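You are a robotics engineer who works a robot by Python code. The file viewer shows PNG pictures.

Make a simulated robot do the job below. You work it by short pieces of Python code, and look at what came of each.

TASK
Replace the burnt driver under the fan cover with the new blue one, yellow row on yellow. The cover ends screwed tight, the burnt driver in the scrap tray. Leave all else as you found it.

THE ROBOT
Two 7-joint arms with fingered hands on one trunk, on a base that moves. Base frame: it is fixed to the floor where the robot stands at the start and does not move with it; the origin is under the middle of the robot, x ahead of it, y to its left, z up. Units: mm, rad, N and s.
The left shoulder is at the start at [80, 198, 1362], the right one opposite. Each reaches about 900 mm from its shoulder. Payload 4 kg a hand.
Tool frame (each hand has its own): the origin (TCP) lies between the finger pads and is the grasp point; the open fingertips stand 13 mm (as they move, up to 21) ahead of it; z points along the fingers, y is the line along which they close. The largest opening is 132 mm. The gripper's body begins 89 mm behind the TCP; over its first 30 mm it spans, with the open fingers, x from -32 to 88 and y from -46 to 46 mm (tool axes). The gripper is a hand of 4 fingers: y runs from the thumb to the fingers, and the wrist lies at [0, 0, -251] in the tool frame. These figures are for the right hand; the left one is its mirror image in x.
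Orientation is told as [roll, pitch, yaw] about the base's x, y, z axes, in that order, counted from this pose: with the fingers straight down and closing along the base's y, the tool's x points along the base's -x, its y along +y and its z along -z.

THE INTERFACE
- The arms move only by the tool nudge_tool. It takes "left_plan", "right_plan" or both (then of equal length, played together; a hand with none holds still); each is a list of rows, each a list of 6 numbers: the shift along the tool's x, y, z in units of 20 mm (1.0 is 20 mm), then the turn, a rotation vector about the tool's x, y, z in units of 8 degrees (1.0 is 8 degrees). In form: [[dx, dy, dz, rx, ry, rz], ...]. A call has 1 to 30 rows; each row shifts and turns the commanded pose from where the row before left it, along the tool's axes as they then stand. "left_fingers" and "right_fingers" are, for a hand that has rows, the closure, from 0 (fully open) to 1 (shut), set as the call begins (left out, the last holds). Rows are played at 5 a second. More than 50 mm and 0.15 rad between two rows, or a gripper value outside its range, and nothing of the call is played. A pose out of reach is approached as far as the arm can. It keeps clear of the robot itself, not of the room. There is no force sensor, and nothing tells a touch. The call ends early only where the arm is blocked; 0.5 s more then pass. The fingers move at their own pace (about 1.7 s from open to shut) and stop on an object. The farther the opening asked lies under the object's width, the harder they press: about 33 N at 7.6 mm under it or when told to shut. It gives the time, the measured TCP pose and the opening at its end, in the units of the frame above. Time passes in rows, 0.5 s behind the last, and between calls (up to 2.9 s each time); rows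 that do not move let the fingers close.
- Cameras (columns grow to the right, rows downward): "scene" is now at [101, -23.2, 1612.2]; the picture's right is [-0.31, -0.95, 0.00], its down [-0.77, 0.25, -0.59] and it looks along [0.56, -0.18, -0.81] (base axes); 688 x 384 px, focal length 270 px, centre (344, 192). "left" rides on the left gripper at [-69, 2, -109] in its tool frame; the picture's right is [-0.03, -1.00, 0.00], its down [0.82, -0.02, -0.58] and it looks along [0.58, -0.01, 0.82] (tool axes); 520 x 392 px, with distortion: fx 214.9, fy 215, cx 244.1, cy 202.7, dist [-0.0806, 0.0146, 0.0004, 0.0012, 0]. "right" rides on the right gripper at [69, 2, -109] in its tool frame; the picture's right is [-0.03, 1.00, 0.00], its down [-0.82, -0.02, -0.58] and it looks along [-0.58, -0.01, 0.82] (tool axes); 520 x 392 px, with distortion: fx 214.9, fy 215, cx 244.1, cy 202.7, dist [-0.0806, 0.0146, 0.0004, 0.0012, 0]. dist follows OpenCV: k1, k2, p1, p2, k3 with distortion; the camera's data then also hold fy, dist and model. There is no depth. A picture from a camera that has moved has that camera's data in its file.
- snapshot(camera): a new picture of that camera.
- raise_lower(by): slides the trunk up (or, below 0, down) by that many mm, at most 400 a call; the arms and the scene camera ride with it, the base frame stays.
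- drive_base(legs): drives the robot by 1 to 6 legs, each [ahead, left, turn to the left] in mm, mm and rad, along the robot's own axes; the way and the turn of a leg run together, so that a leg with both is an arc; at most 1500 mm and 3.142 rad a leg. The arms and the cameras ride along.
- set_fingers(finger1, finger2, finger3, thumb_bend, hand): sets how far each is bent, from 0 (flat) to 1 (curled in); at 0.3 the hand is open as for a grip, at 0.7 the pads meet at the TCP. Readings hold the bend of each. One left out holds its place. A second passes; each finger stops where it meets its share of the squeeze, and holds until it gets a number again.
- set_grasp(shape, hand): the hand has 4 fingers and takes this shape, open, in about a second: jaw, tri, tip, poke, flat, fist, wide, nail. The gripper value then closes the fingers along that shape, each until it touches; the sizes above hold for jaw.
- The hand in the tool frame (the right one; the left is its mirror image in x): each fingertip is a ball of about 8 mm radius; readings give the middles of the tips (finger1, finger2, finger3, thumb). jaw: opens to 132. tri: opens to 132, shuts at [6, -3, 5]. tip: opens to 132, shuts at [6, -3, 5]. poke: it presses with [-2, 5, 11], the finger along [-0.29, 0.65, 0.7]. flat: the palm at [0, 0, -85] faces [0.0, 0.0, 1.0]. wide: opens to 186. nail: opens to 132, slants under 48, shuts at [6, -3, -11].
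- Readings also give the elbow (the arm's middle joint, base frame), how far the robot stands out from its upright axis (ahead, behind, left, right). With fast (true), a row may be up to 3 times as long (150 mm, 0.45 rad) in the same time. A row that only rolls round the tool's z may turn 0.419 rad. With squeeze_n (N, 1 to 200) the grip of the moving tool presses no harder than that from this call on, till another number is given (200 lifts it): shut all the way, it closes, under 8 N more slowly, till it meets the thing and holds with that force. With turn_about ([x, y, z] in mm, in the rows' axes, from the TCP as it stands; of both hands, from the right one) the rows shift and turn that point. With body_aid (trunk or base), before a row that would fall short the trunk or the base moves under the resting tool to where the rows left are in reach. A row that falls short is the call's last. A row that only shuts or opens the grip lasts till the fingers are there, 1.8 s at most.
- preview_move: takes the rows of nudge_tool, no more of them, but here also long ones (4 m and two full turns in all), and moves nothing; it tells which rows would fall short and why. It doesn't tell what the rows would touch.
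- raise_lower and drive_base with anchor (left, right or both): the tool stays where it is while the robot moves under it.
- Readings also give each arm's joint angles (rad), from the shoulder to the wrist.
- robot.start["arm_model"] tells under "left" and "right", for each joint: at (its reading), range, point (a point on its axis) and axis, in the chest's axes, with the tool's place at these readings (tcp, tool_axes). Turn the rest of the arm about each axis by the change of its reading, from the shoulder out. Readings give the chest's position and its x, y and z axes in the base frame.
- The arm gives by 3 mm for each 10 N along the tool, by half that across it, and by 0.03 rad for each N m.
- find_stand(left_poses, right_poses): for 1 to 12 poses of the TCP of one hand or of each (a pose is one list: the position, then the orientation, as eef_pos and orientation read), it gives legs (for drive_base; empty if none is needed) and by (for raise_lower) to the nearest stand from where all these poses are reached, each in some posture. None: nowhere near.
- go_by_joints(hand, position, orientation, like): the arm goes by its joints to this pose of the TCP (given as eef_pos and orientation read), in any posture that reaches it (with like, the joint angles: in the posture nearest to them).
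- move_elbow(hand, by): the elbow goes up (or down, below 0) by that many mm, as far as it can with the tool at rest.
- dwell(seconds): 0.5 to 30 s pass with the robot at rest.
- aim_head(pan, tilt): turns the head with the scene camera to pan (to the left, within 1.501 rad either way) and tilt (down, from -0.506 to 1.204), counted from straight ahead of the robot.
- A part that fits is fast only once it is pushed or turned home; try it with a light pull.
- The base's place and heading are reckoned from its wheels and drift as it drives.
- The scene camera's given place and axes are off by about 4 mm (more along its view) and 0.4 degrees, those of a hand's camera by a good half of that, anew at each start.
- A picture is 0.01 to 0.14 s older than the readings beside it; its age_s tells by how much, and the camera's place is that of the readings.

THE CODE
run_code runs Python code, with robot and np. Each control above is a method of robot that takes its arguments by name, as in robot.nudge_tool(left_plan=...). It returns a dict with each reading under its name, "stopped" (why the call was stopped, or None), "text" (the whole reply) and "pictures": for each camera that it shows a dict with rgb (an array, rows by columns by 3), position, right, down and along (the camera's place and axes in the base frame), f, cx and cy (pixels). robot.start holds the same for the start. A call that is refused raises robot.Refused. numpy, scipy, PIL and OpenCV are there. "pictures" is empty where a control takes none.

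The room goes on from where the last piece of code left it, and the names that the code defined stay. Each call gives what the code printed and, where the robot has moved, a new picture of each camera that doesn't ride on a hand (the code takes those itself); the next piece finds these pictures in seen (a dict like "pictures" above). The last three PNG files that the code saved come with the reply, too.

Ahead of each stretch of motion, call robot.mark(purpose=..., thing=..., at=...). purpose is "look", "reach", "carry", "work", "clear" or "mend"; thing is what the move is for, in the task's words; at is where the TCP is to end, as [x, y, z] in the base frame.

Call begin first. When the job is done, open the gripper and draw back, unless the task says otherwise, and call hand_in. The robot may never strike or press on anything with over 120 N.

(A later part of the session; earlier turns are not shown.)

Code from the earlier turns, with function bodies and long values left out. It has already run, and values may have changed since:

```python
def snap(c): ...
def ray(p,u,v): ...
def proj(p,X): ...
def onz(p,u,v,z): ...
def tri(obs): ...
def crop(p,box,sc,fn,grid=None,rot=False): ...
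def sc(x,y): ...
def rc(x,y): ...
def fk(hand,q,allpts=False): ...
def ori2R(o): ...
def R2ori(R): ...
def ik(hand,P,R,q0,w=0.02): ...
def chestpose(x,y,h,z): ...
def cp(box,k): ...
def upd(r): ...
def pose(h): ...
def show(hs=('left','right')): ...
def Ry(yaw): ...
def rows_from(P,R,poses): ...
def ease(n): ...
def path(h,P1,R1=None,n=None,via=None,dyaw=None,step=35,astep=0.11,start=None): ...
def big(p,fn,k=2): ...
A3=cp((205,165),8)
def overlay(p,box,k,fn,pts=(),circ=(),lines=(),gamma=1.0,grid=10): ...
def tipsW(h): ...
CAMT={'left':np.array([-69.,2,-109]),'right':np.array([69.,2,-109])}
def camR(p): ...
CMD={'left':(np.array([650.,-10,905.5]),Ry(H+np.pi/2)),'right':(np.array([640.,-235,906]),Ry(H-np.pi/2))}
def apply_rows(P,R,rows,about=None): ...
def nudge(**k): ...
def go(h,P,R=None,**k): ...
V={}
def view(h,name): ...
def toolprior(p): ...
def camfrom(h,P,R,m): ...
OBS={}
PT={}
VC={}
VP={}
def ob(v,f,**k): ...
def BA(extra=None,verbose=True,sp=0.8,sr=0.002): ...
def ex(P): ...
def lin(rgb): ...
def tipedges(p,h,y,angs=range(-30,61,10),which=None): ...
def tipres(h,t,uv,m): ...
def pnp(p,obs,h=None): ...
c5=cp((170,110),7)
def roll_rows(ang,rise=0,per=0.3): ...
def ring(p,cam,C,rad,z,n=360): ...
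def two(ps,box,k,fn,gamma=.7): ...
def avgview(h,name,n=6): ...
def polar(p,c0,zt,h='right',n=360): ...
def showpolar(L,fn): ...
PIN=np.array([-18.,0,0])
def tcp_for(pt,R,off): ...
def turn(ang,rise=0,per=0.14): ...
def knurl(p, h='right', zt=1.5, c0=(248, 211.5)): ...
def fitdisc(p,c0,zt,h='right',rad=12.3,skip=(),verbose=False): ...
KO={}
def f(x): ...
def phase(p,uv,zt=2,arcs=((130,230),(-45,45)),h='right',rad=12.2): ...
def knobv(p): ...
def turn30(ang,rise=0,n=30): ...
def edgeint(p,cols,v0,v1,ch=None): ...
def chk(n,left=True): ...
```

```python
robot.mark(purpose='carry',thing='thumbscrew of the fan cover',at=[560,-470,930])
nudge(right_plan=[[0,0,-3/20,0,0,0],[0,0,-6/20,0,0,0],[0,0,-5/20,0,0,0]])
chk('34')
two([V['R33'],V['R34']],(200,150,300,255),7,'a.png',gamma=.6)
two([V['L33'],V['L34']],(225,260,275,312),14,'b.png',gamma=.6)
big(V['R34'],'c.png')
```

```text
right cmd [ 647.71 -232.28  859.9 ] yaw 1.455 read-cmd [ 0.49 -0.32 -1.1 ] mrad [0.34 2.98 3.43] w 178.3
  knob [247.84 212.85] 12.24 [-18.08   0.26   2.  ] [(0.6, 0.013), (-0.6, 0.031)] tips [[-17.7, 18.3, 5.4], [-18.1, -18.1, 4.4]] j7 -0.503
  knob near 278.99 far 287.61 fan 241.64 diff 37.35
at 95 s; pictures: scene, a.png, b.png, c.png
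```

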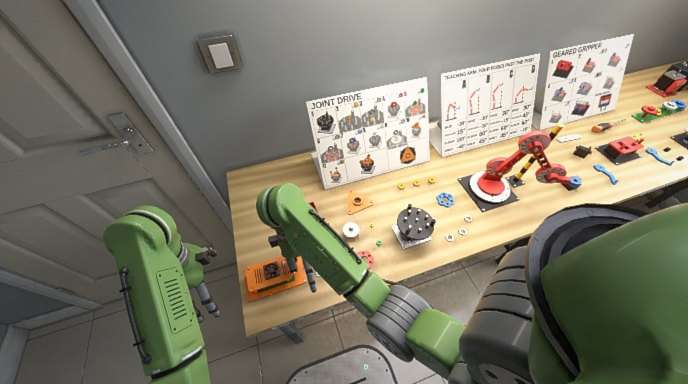

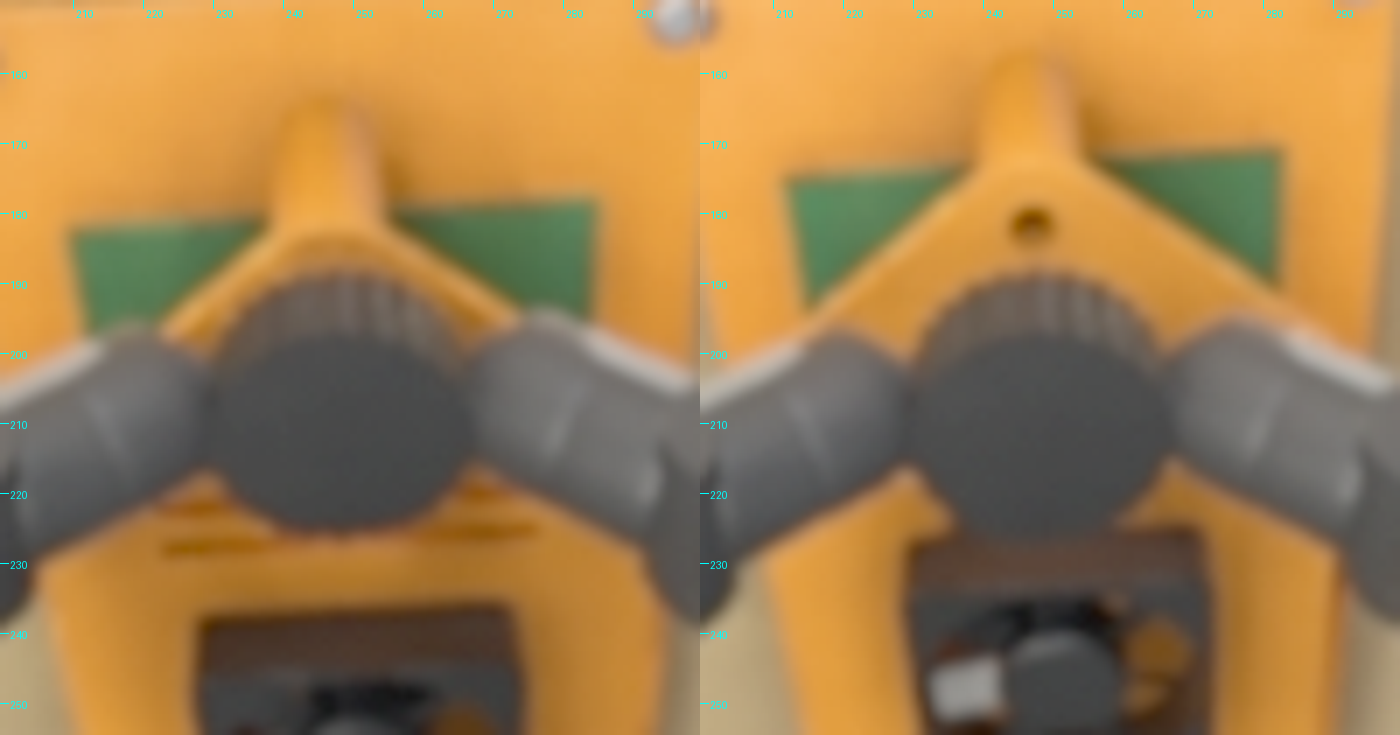

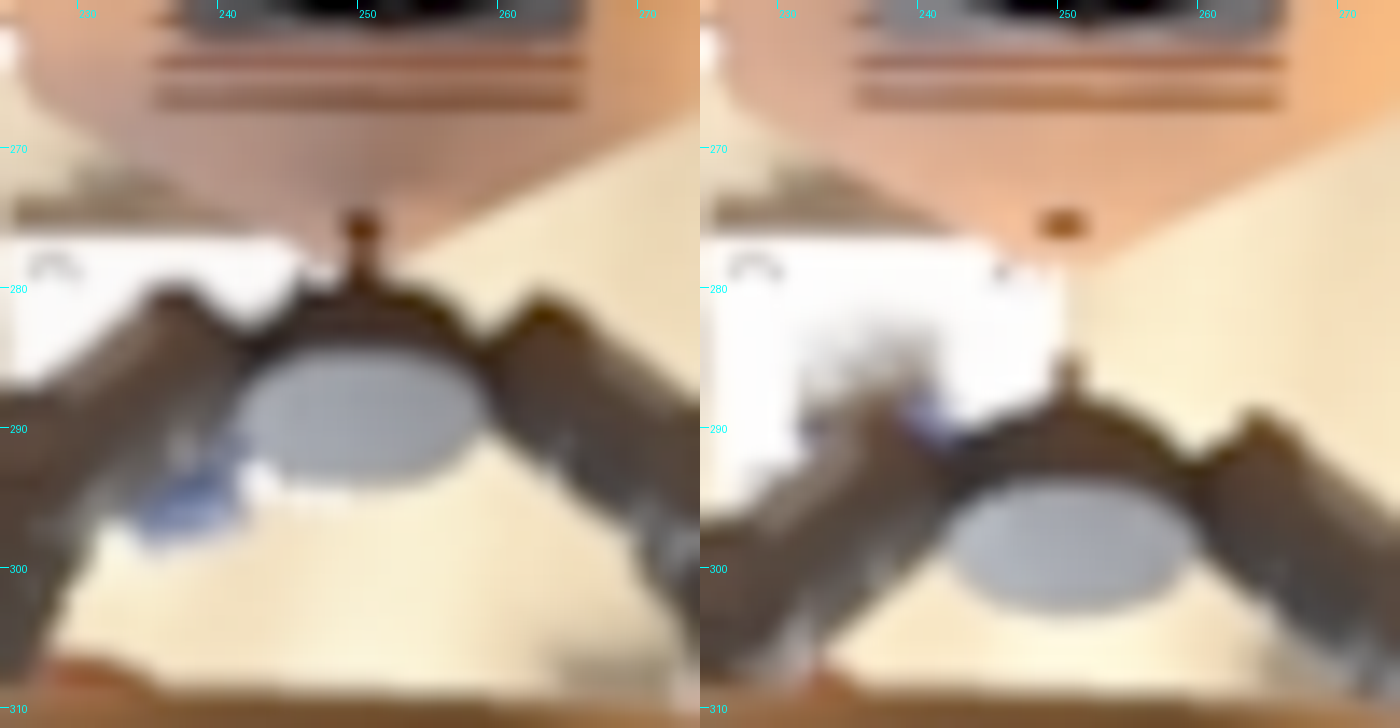

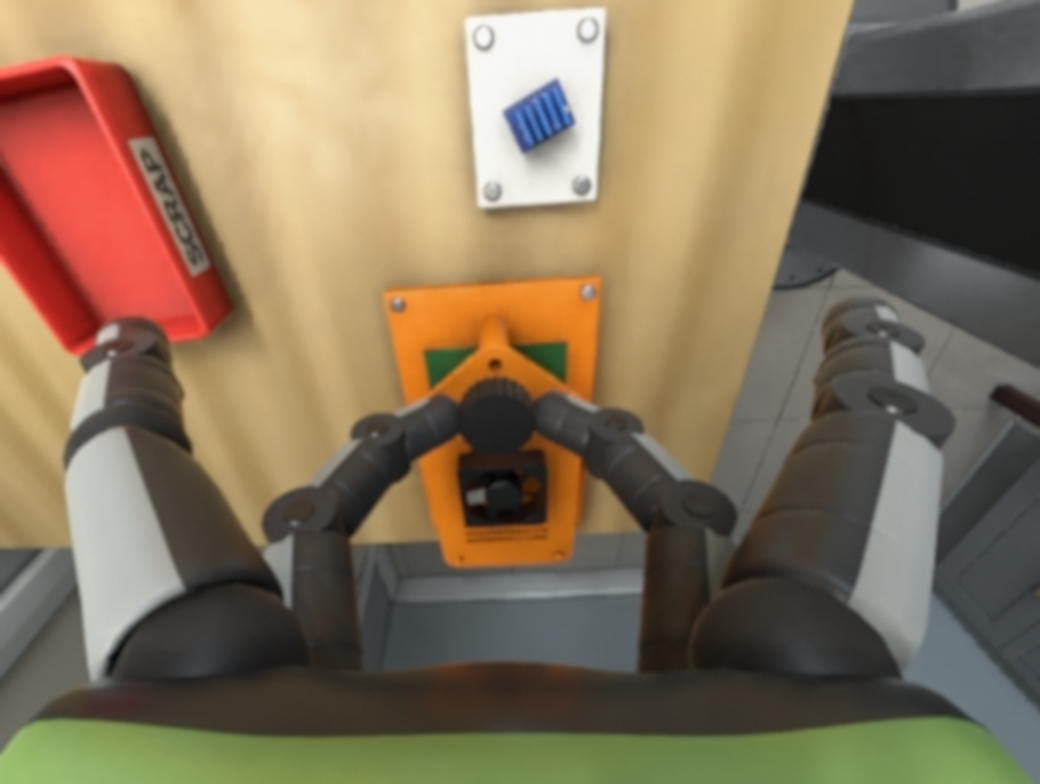

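```python
HD=-0.075
SCREW_UP=(CMD['right'][0].copy(),CMD['right'][1].copy())
lp=go('left',[654,-151,872],Ry(HD+np.pi/2),n=10,via=[[653,-120,905]])
rp=go('right',[600,-470,930],n=10,via=[[645,-260,920]])
print(robot.preview_move(left_plan=lp,right_plan=rp)['text'])
robot.mark(purpose='reach',thing='fan cover',at=[654,-151,832])
nudge(left_plan=lp,right_plan=rp,left_fingers=0.55)
show()
p=avgview('left','L40',4); big(p,'a.png')
p=avgview('right','R40',4); big(p,'b.png')
```

```text
right hand would fall short: row 10 (row 10: the arm would meet the robot's body; short by 5.0 mm and 0.0 rad; the last pose is in reach with the trunk moved by 50.0 mm; with body_aid the robot looks for a place from which the rows are in reach)
left fingertips at the last pose, as now bent (base frame): [[582.0, -127.0, 868.0], [579.0, -163.0, 868.0], [726.0, -174.0, 868.0], [729.0, -139.0, 868.0]]
right fingertips at the last pose, as now bent (base frame): [[503.0, -477.0, 937.0], [583.0, -450.0, 925.0], [620.0, -454.0, 926.0], [694.0, -499.0, 938.0]]
left cmd [ 654. -151.  872.] yaw 1.496 read-cmd [0.4 0.9 0.9] mrad [-0.15 -1.99 -3.8 ] w 59.0
right cmd [ 600. -470.  930.] yaw 1.455 read-cmd [ 1.7  5.1 -0.9] mrad [1.56 4.85 5.43] w 178.3
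left [654.4, -150.1, 872.9] [-0.002, 0.0, 1.492] w 59.0 q [-0.323, -0.4, 1.005, 1.407, 1.995, 2.698, -0.817] 
   tips [[-18.1, 36.4, 4.6], [17.9, 36.5, 5.1], [17.6, -36.7, 4.7], [-18.0, -37.5, 4.5]] bend [0.52, 0.52, 0.52, 0.52]
right [601.7, -464.9, 929.1] [0.005, -0.001, 1.46] w 178.3 q [0.113, -0.789, 1.524, 1.29, 1.957, 2.742, -1.271] 
   tips [[17.8, 96.1, -7.7], [-17.7, 18.3, 5.4], [-18.1, -18.1, 4.4], [18.2, -97.3, -8.1]] bend [0.08, 0.64, 0.64, 0.25]
stopped None t 98.1 chest [235.4, -201.6, 1298.3]
at 98 s; pictures: scene, a.png, b.png
```

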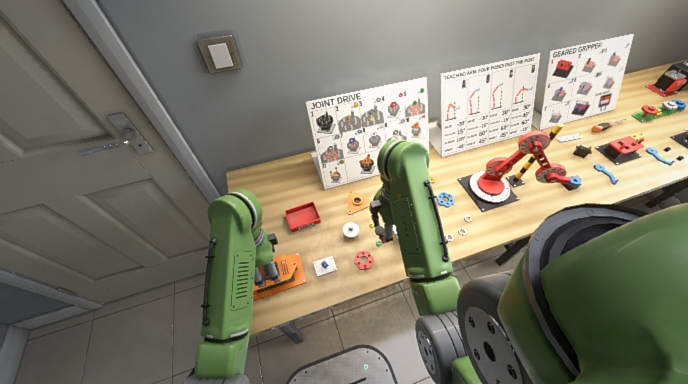

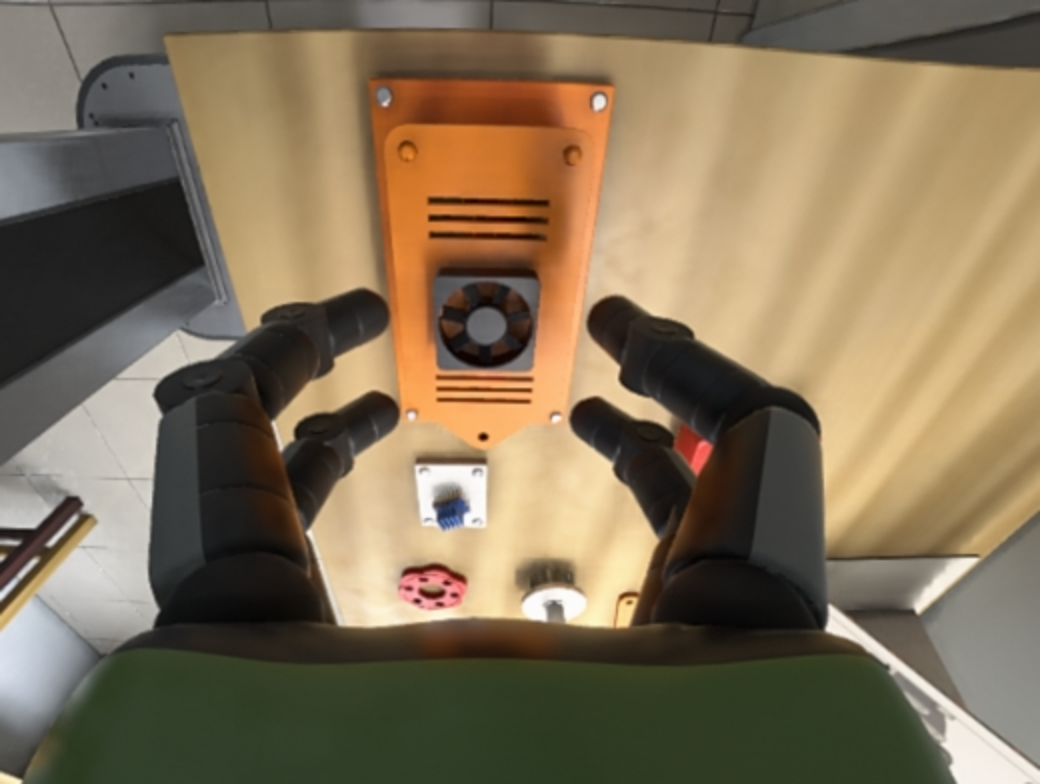

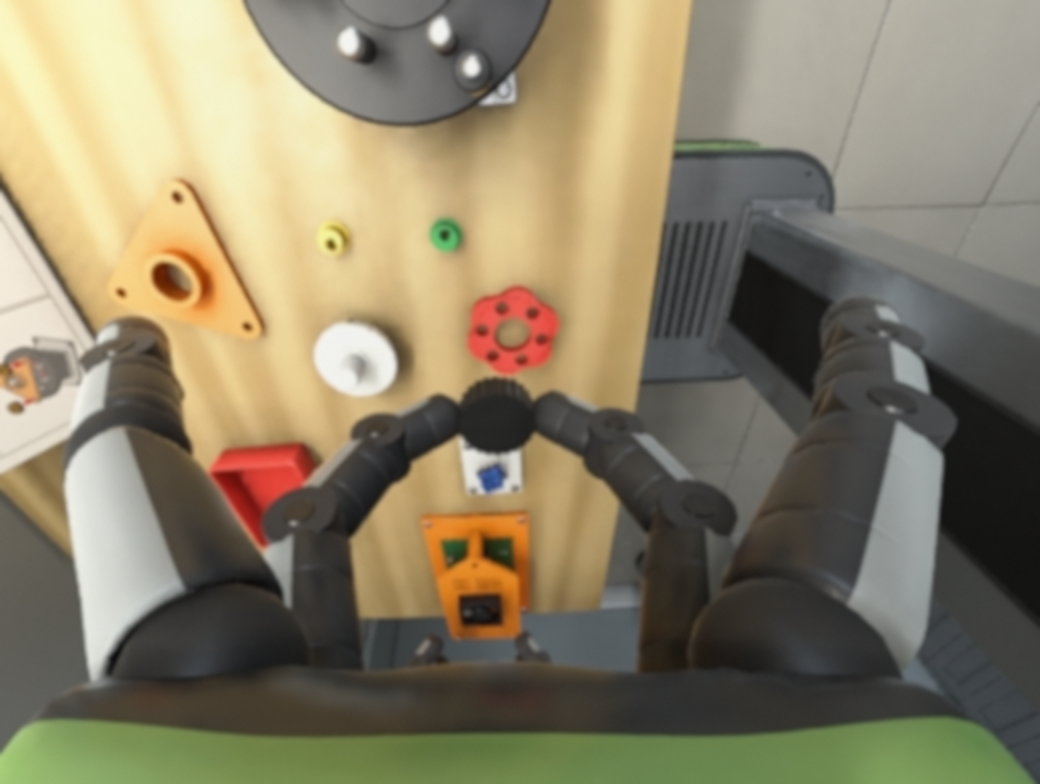

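```python
overlay(V['L40'],(175,30,320,140),9,'a.png',gamma=.8)
overlay(V['L40'],(190,125,300,275),8,'b.png',gamma=.8)
overlay(V['R34'],(180,0,320,190),6,'c.png',gamma=.8)
```

```text
at 98 s; pictures: a.png, b.png, c.png
```

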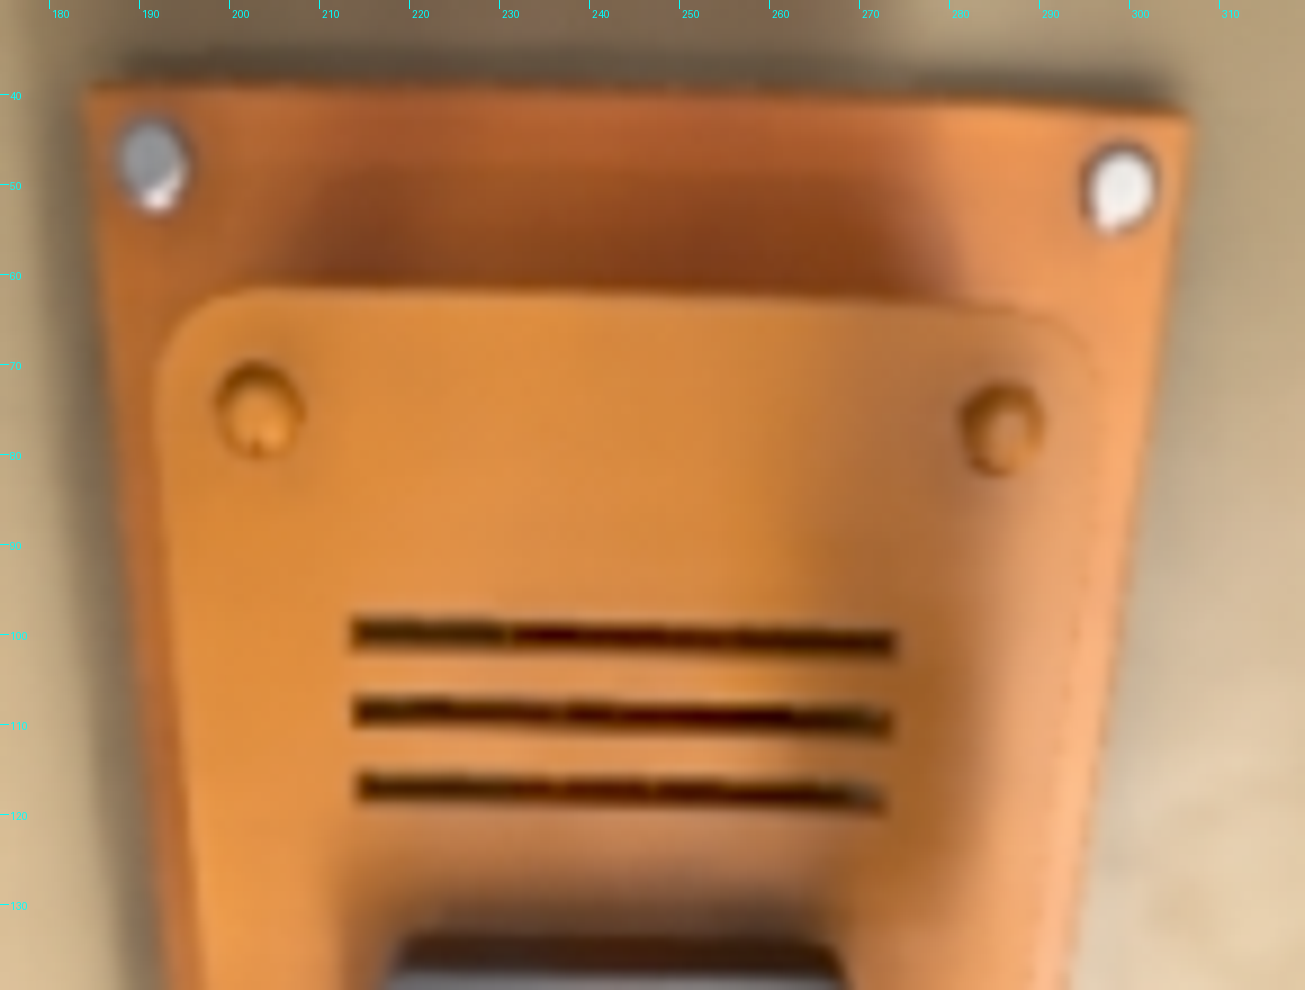

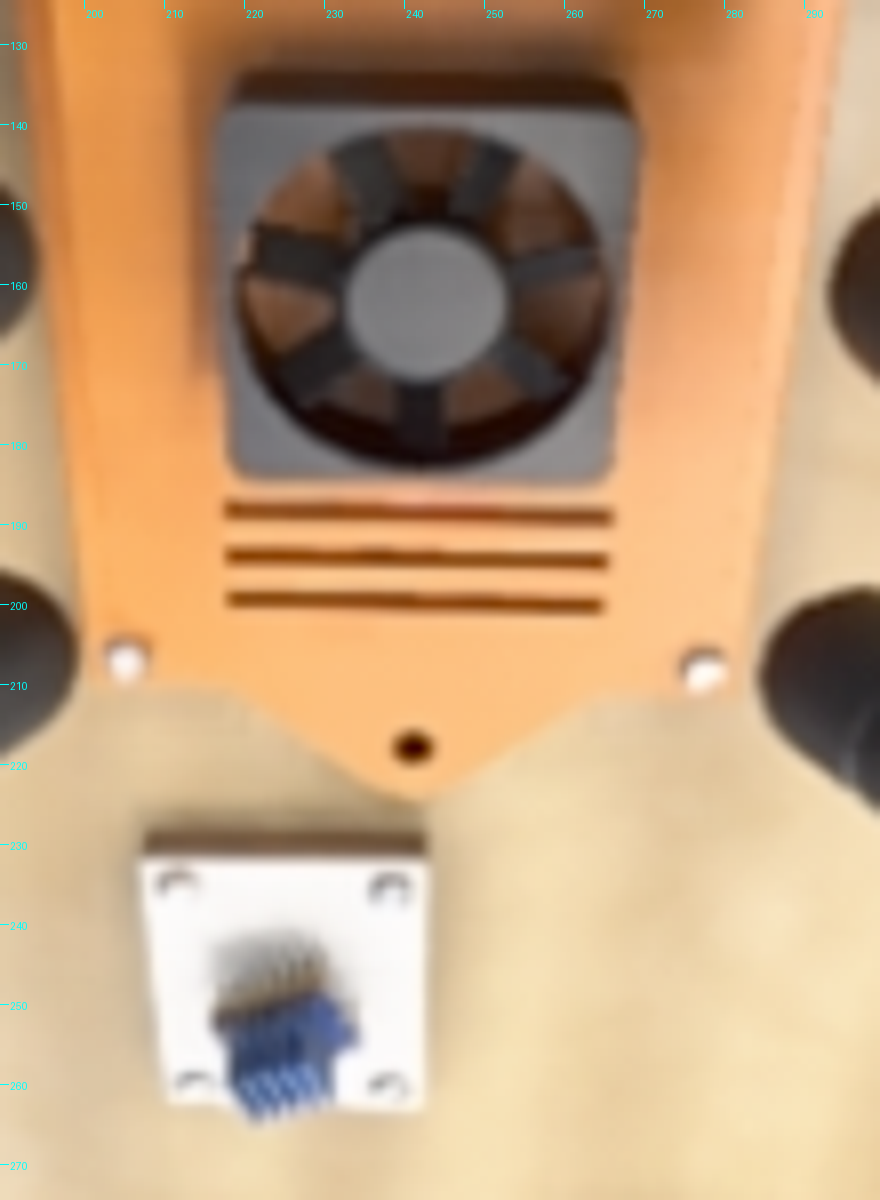

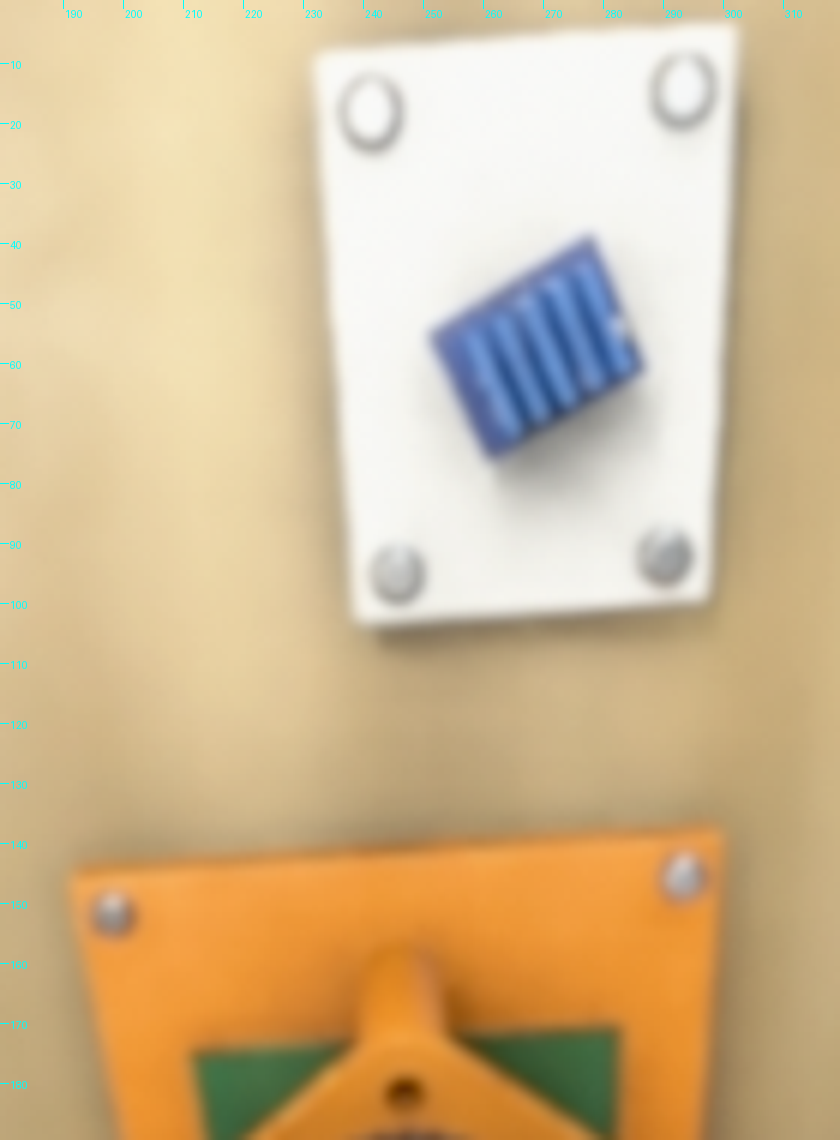

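```python
a=cp((175,30),9);b=cp((190,125),8);c=cp((180,0),6)
ob('L40',a,sFL=(153,166),sBL=(1120,187),pinF=(259,410),pinB=(1002,429),s1F=(351,633),s1B=(895,644),s3F=(357,787),s3B=(885,801))
ob('L40',b,hub=(427,302),s4F=(224,509),s4B=(613,518),s6F=(227,598),s6B=(604,606),sFR=(127,661),sBR=(704,672),hole=(413,748),pFL=(139,857),pBL=(430,859),pFR=(166,1103),pBR=(424,1110))
ob('L3',A3,sBL=(657,149),s1B=(535,456),s3B=(527,515))
OBS['hole']['L3']=(225+(1063-700)/14-.5,260+225/14-.5)
ob('R34',c,pBR=(312,55),pFR=(740,20),pBL=(354,625),pFL=(711,599),sBR=(114,914),sFR=(684,876),hole=(405,1096))
r13=cp((190,165),10)
ob('R13',r13,s6F=(186,135),sBR=(1103,133),pFL=(266,650))
OBS['hub']['R13']=(441/2-.5,213/2-.5)
OBS['knob']['R3']=tuple(KO['R3']);OBS['knob']['R4']=tuple(KO['R4']);OBS['knob']['R5']=tuple(KO['R5'])
ob('R5',c5,s4F=(160,193),s4B=(665,21),s6B=(708,156),sFR=(245,524),pFL=(358,760))
def ex(P):
    r=[]
    for g in(['pBL','pFL','pFR','pBR'],['sFR','sFL','sBR','sBL'],['s1F','s3F','s4F','s6F','s4B','s6B','s1B','s3B','hole']):
        r+=[(P[n][2]-P[g[0]][2])/0.2 for n in g[1:]]
    return r
BA(ex)
```

```text
mount L [-1.61 -1.14 -3.56  3.2  -1.73 -2.68] sd [0.64 0.68 2.1  2.13 1.78 2.01] 
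mount R [-2.97 -1.51  3.56  1.37 -2.42  2.95] sd [0.58 0.53 2.1  1.83 2.22 1.98]
L1 [ 0.16  0.28  0.51  0.05 -0.55  0.09]
L2 [ 0.43 -0.5   0.05 -1.29 -0.24  0.94]
L3 [ 0.39  0.62  0.28 -0.85 -0.63  0.26]
L40 [-0.14 -0.74 -0.23  0.6   0.8  -0.35]
R1 [ 0.29 -0.84 -0.59 -1.95  0.   -2.33]
R13 [-0.07  0.32  0.34 -0.1  -0.53  0.04]
R2 [ 0.17  0.7   0.05  1.25  0.21 -0.32]
R3 [-0.52 -0.3   0.17 -0.82  0.22  0.11]
R34 [-0.46  0.28  0.16  0.25  0.1   0.27]
R4 [-0.03 -0.16 -0.12 -0.28  0.51  0.22]
R5 [-0.23  0.27 -0.67  0.44 -0.35  0.75]
knob [ 649.08 -215.15  833.62] sd [0.39 0.55 2.31] {'L1': 0.5, 'L3': 0.8, 'R3': 0.2, 'R4': 0.3, 'R5': 0.8}
hub [ 654.19 -151.21  828.  ] sd [0.39 0.42 2.2 ] {'L1': 0.1, 'L3': 0.1, 'R3': 0.2, 'R4': 0.3, 'L40': 0.2, 'R13': 0.2}
sFR [ 606.18 -225.37  783.08] sd [0.39 0.41 2.19] {'L1': 0.1, 'L2': 0.4, 'L3': 0.3, 'R1': 0.2, 'R3': 0.1, 'R4': 0.3, 'L40': 0.2, 'R34': 0.4, 'R5': 0.4}
sFL [617.86 -71.18 783.1 ] sd [0.46 0.53 2.19] {'L1': 0.4, 'L2': 0.1, 'L3': 0.4, 'R1': 0.3, 'R2': 0.6, 'L40': 0.0}
pinF [630.52 -89.01 818.57] sd [0.43 0.48 2.21] {'L1': 0.2, 'L2': 0.1, 'L3': 0.3, 'R1': 0.5, 'L40': 0.1}
s6F [ 628.87 -191.45  818.83] sd [0.37 0.4  2.16] {'L1': 0.2, 'L2': 0.0, 'L3': 0.3, 'R2': 0.9, 'R3': 0.0, 'L40': 0.2, 'R13': 0.7}
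s4F [ 629.9  -179.34  818.66] sd [0.37 0.4  2.16] {'L1': 0.1, 'L2': 0.2, 'R3': 0.4, 'R4': 0.1, 'L40': 0.1, 'R5': 1.0}
s1F [ 635.47 -105.47  818.74] sd [0.42 0.46 2.16] {'L1': 0.3, 'L2': 0.1, 'L3': 0.1, 'R2': 0.2, 'L40': 0.1}
s3F [ 634.55 -117.5   818.74] sd [0.4  0.44 2.16] {'L1': 0.1, 'L2': 0.0, 'L3': 0.2, 'R4': 0.1, 'L40': 0.1}
pBL [ 648.52 -266.79  783.43] sd [0.39 0.42 2.18] {'L1': 0.3, 'L2': 0.3, 'R1': 0.6, 'R3': 0.3, 'R4': 0.3, 'L40': 0.2, 'R34': 0.3}
pFL [ 602.09 -263.69  783.48] sd [0.4  0.41 2.18] {'L1': 0.1, 'L2': 0.3, 'L3': 0.4, 'R1': 0.5, 'R3': 0.2, 'R4': 0.2, 'L40': 0.2, 'R34': 0.2, 'R13': 0.5, 'R5': 0.3}
pFR [ 597.8  -323.89  783.33] sd [0.44 0.48 2.19] {'L1': 0.3, 'L2': 0.2, 'R1': 0.5, 'R2': 0.8, 'R3': 0.4, 'R4': 0.4, 'L40': 0.1, 'R34': 0.4}
pBR [ 643.92 -326.93  783.45] sd [0.43 0.48 2.19] {'L1': 0.1, 'L2': 0.3, 'R1': 0.1, 'R2': 0.1, 'R3': 0.3, 'R4': 0.2, 'L40': 0.3, 'R34': 0.3}
pinB [686.64 -93.21 818.57] sd [0.5  0.51 2.21] {'L3': 0.2, 'R1': 0.9, 'R2': 0.2, 'L40': 0.1}
s6B [ 672.8  -194.7   818.75] sd [0.4  0.44 2.17] {'L3': 0.2, 'R3': 0.3, 'R4': 0.4, 'L40': 0.2, 'R5': 0.7}
sBR [ 690.39 -231.74  783.04] sd [0.43 0.46 2.19] {'R1': 0.4, 'R3': 0.2, 'L40': 0.2, 'R34': 0.2, 'R13': 0.4}
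s4B [ 673.59 -182.81  818.75] sd [0.4  0.43 2.17] {'R3': 0.3, 'R4': 0.1, 'L40': 0.1, 'R5': 0.4}
sBL [702.11 -77.14 783.1 ] sd [0.55 0.56 2.19] {'L40': 0.1, 'L3': 0.2}
s1B [ 678.93 -108.55  818.76] sd [0.49 0.5  2.17] {'L40': 0.2, 'L3': 0.3}
s3B [ 678.24 -120.81  818.74] sd [0.47 0.5  2.17] {'L40': 0.0, 'L3': 0.1}
hole [ 649.24 -214.93  818.7 ] sd [0.42 0.5  2.16] {'L40': 0.2, 'L3': 0.3, 'R34': 0.2}
at 98 s; pictures: none, as the robot has not moved
```

```python
nudge(left_plan=go('left',[654.2,-151.0,833.5],n=5),left_fingers=0.63)
show(['left'])
p=avgview('left','L41',4)
overlay(p,(160,50,330,260),5,'a.png',gamma=.7,pts=[PT[n] for n in('hub','s1F','s1B','s3F','s3B','pinF','pinB','hole')])
p=avgview('right','R41',4); overlay(p,(195,245,285,335),10,'b.png',gamma=.7)
```

```text
left cmd [ 654.2 -151.   833.5] yaw 1.496 read-cmd [-1.5  0.4  2.8] mrad [-0.15 -1.99 -3.8 ] w 48.6
left [652.7, -150.6, 836.3] [-0.002, 0.0, 1.492] w 48.6 q [-0.325, -0.332, 0.813, 1.47, 2.122, 2.545, -0.688] 
   tips [[-18.3, 32.1, 5.4], [18.1, 31.9, 5.2], [17.7, -30.8, 4.7], [-18.0, -31.9, 4.7]] bend [0.56, 0.56, 0.56, 0.55]
stopped None t 99.4 chest [234.9, -201.4, 1298.5]
at 99 s; pictures: scene, a.png, b.png
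```

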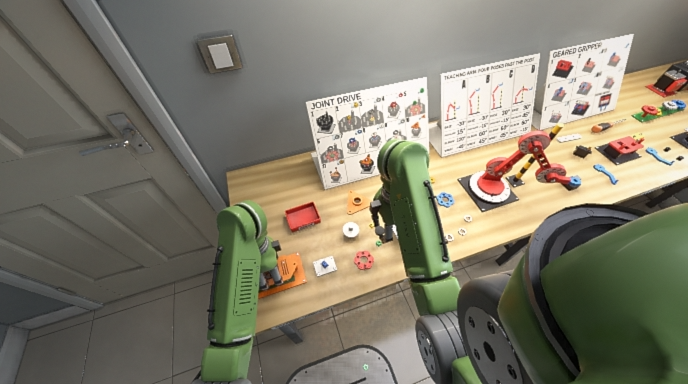

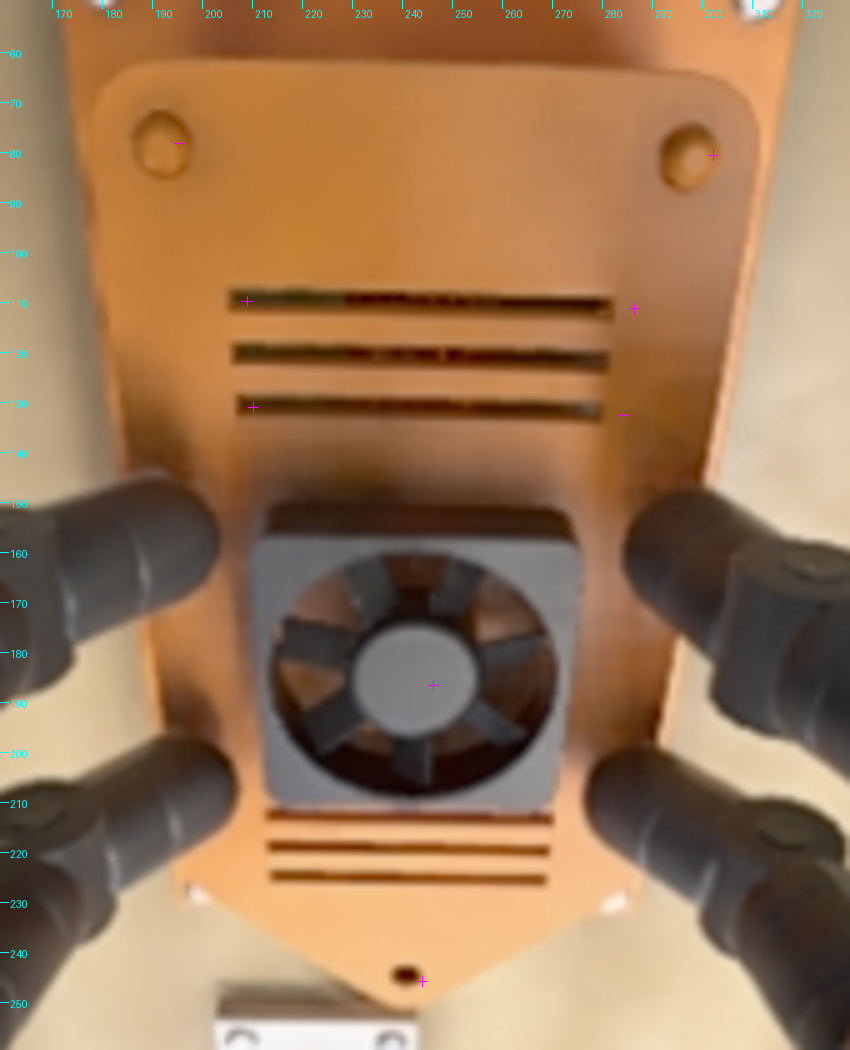

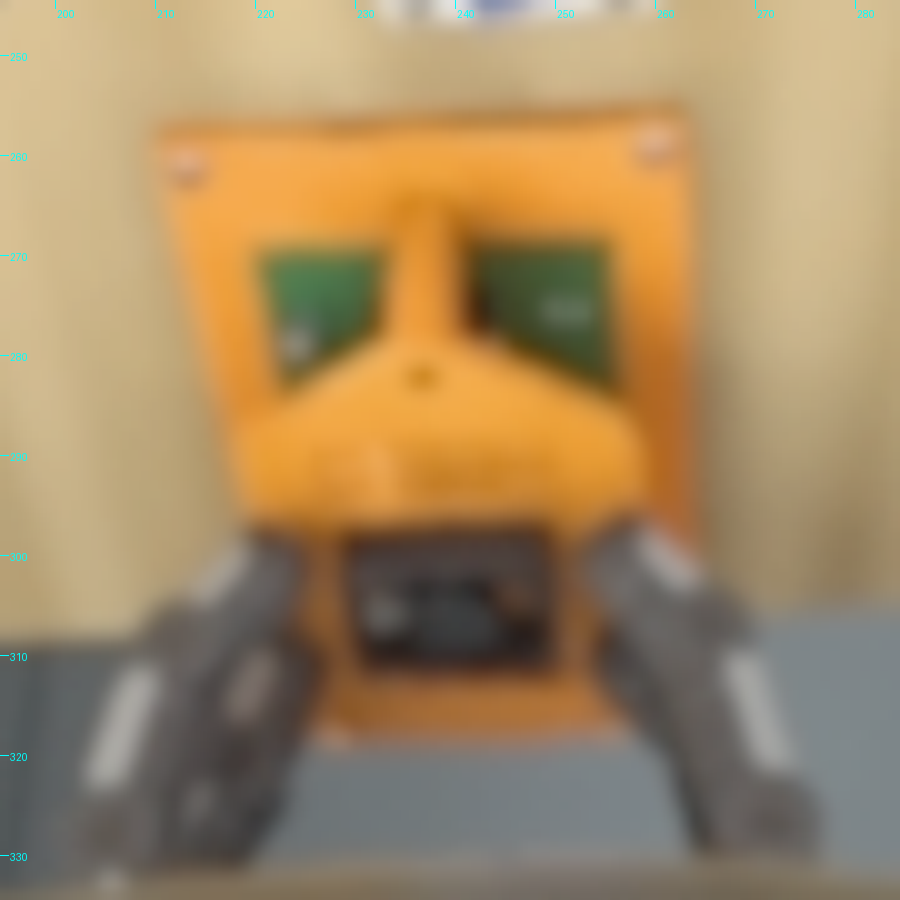

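```python
a=cp((160,50),5)
o=[('hub',a(414,679)),('s1F',a(229,299)),('s1B',a(613,307)),('s3F',a(237,405)),('s3B',a(602,411)),('s4F',a(266,815)),('s4B',a(554,820)),('s6F',a(271,876)),('s6B',a(546,881)),('pinF',a(162,145)),('pinB',a(688,158)),('hole',a(406,975))]
P,R,e=pnp(V['L41'],o);print(P,R2ori(R)*1000,e); print(V['L41']['position']-V['L41']['cmd'][1]@CAMT['left'])
print(VP['L40'][0],V['L40']['cmd'][0],VP['L3'][0],V['L3']['cmd'][0])
```

```text
[ 653.82 -151.36  835.16] [  -0.59    1.09 1492.97] 0.4541346924124241
[ 653.42 -149.56  836.5 ]
[ 653.83 -150.52  872.05] [ 654. -151.  872.] [650.4   -9.03 905.61] [650.  -10.  905.5]
at 99 s; pictures: none, as the robot has not moved
```

```python
nudge(left_plan=[[0,0,-0.5/20,0,0,0]]+[[0]*6]*3,left_fingers=1.0,squeeze_n=22)
show(['left'])
p=avgview('left','L42',4)
COVER_HOME=(CMD['left'][0].copy(),CMD['left'][1].copy())
overlay(p,(160,50,330,260),5,'a.png',gamma=.7)
p=avgview('right','R42',4); overlay(p,(195,245,285,335),10,'b.png',gamma=.7)
```

```text
left cmd [ 654.2 -151.   834. ] yaw 1.496 read-cmd [-1.   0.2  1.9] mrad [-0.23 -2.99 -4.8 ] w 35.4
left [653.2, -150.8, 835.9] [-0.003, 0.0, 1.491] w 35.4 q [-0.325, -0.332, 0.812, 1.47, 2.124, 2.543, -0.686] 
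   tips [[-18.1, 26.7, 4.2], [18.4, 24.4, 4.5], [17.7, -24.3, 4.0], [-17.6, -24.0, 4.9]] bend [0.6, 0.6, 0.61, 0.6]
stopped None t 100.9 chest [235.2, -201.7, 1298.3]
at 101 s; pictures: scene, a.png, b.png
```

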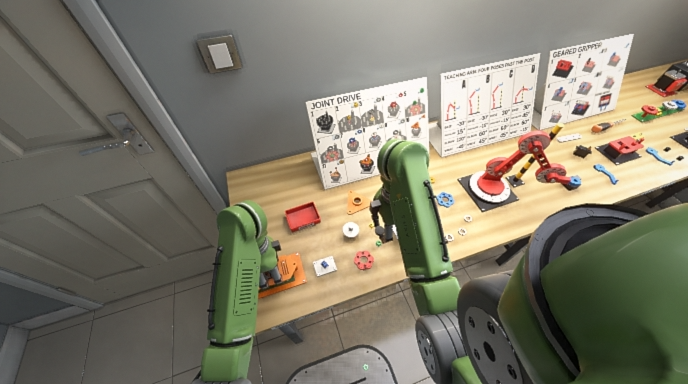

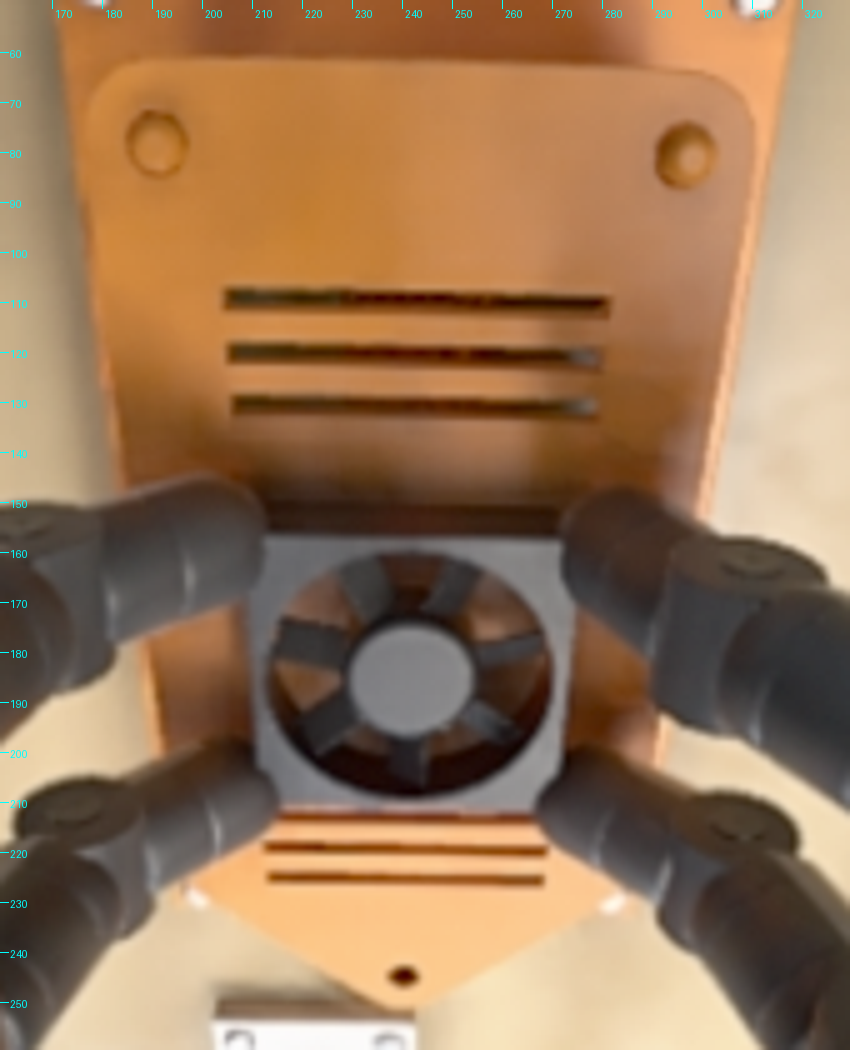

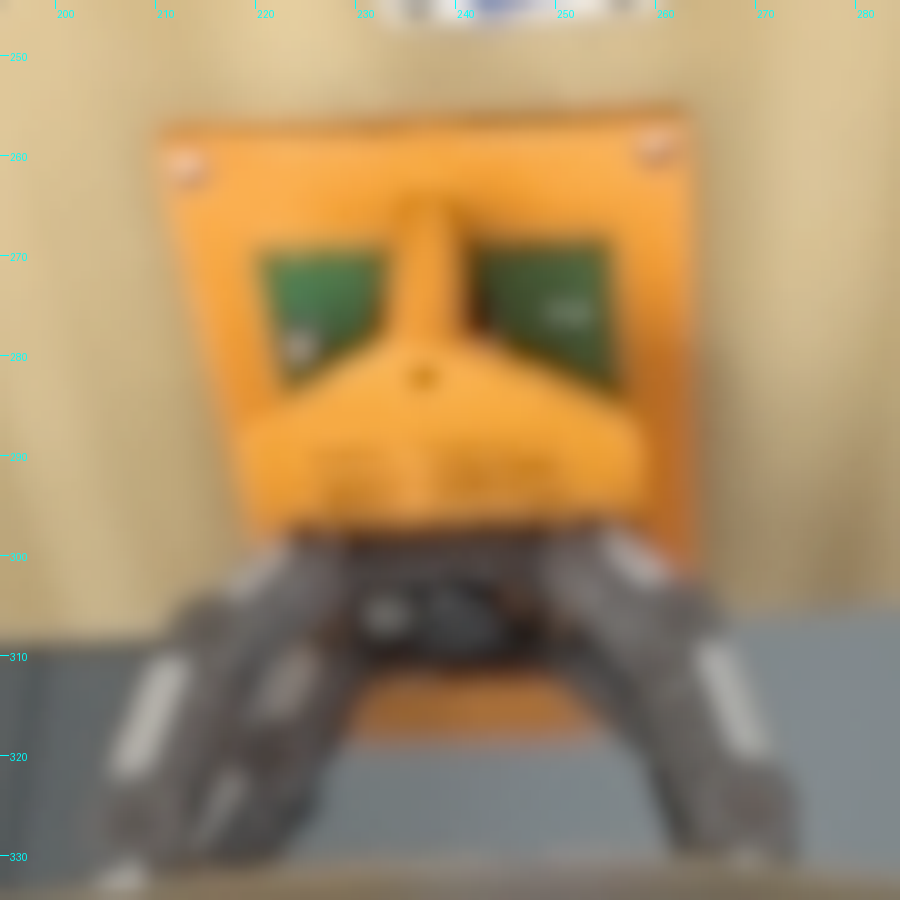

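```python
robot.mark(purpose='carry',thing='fan cover',at=[768,-145,800])
nudge(left_plan=[[0,0,-2/20,0,0,0],[0,0,-3/20,0,0,0],[0,0,-4/20,0,0,0],[0,0,-3/20,0,0,0]])
show(['left'])
p=avgview('left','L43',4)
two([V['L42'],p],(160,40,330,260),4,'a.png',gamma=.7)
p=avgview('right','R43',4); two([V['R42'],p],(195,245,285,335),7,'b.png',gamma=.7)
```

```text
left cmd [ 654.2 -151.   846. ] yaw 1.496 read-cmd [-1.   0.3  1.1] mrad [ 0.   0.  -3.8] w 35.4
left [653.2, -150.7, 847.1] [0.0, 0.0, 1.492] w 35.4 q [-0.325, -0.351, 0.866, 1.457, 2.082, 2.595, -0.728] 
   tips [[-18.1, 26.7, 4.2], [18.4, 24.4, 4.5], [17.7, -24.3, 4.0], [-17.6, -24.0, 4.9]] bend [0.6, 0.6, 0.61, 0.6]
stopped None t 102.1 chest [235.3, -201.5, 1298.3]
at 102 s; pictures: scene, a.png, b.png
```

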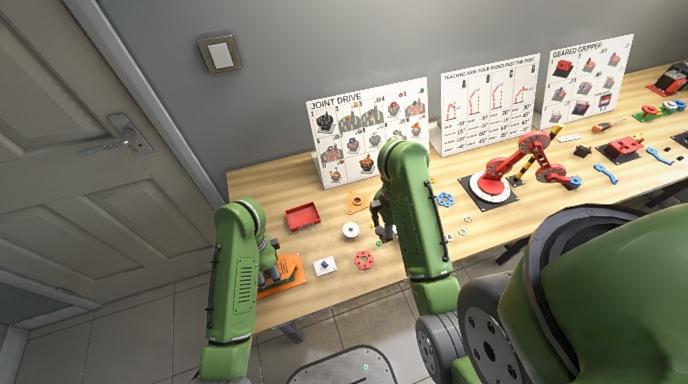

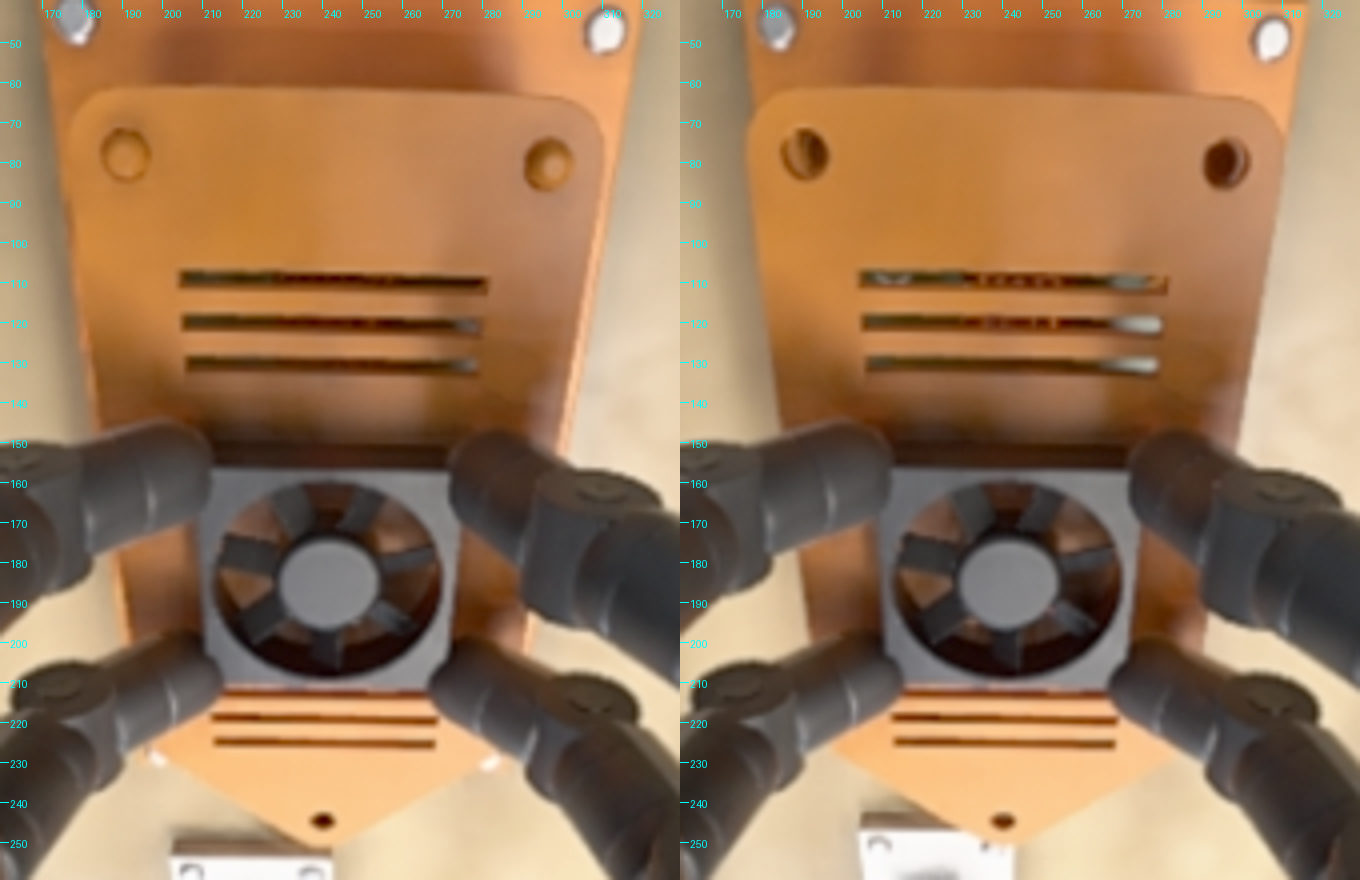

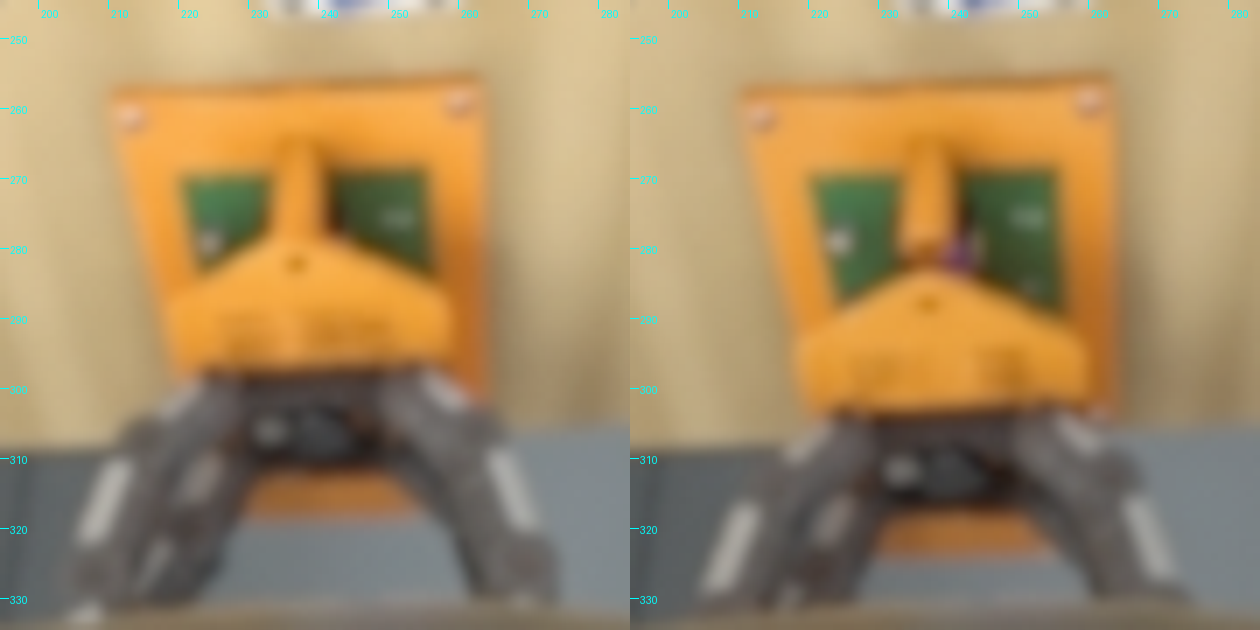

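```python
X,e=tri([(VC['L40'],165/2-.5,33/2-.5),(VC['L1'],345/2-.5,253/2-.5),(VC['L2'],307/2-.5,292/2-.5),(VC['L3'],302/2-.5,323/2-.5)]);print('table corner',X,e)
b=cp((190,125),8)
o_,d_=ray(VC['L40'],*b(285,829)); y=(PT['pFL'][1]+PT['pBL'][1])/2; print('pad foot',o_+d_*(y-o_[1])/d_[1])
o_,d_=ray(VC['L3'],*A3(200,868)); print('pad foot',o_+d_*(PT['pFL'][1]-.5-o_[1])/d_[1])
rows=go('left',[760,-150,812],n=9,via=[[690,-151,862],[762,-150,862]])
print(robot.preview_move(left_plan=rows)['text'])
P,R=CMD['left']
for i in range(len(rows)): print(apply_rows(P,R,rows[:i+1])[0])
```

```text
table corner [532.5  -40.89 773.21] [0.7, 0.6, 1.0, 0.8]
pad foot [ 625.   -265.24  776.42]
pad foot [ 610.39 -264.19  775.45]
every row is in reach
left fingertips at the last pose, as now bent (base frame): [[735.0, -130.0, 809.0], [734.0, -166.0, 809.0], [783.0, -170.0, 809.0], [785.0, -134.0, 808.0]]
[ 663.12 -150.98  849.41]
[ 676.01 -150.92  852.81]
[ 691.88 -150.8   855.06]
[ 709.53 -150.63  855.23]
[ 727.47 -150.43  852.31]
[ 743.58 -150.23  845.25]
[ 754.78 -150.08  833.94]
[ 759.42 -150.01  821.52]
[ 760. -150.  812.]
at 102 s; pictures: scene
```

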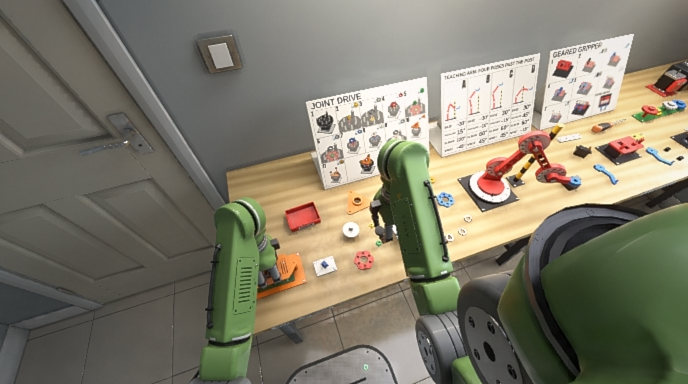

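```python
nudge(left_plan=go('left',[760,-150,800],n=11,via=[[690,-151,862],[764,-150,868]]))
show(['left'])
p=avgview('left','L44',4); big(p,'a.png')
p=avgview('right','R44',4); overlay(p,(130,220,290,335),8,'b.png',gamma=.7)
```

```text
left cmd [ 760. -150.  800.] yaw 1.496 read-cmd [0.8 1.2 0.7] mrad [ 0.   0.  -3.8] w 35.4
left [760.8, -148.8, 800.7] [0.0, 0.0, 1.492] w 35.4 q [-0.229, 0.106, 0.522, 1.185, 2.311, 2.285, -0.595] 
   tips [[-18.1, 26.7, 4.2], [18.4, 24.4, 4.5], [17.7, -24.3, 4.0], [-17.6, -24.0, 4.9]] bend [0.6, 0.6, 0.61, 0.6]
stopped None t 104.7 chest [235.8, -200.8, 1294.8]
at 105 s; pictures: scene, a.png, b.png
```

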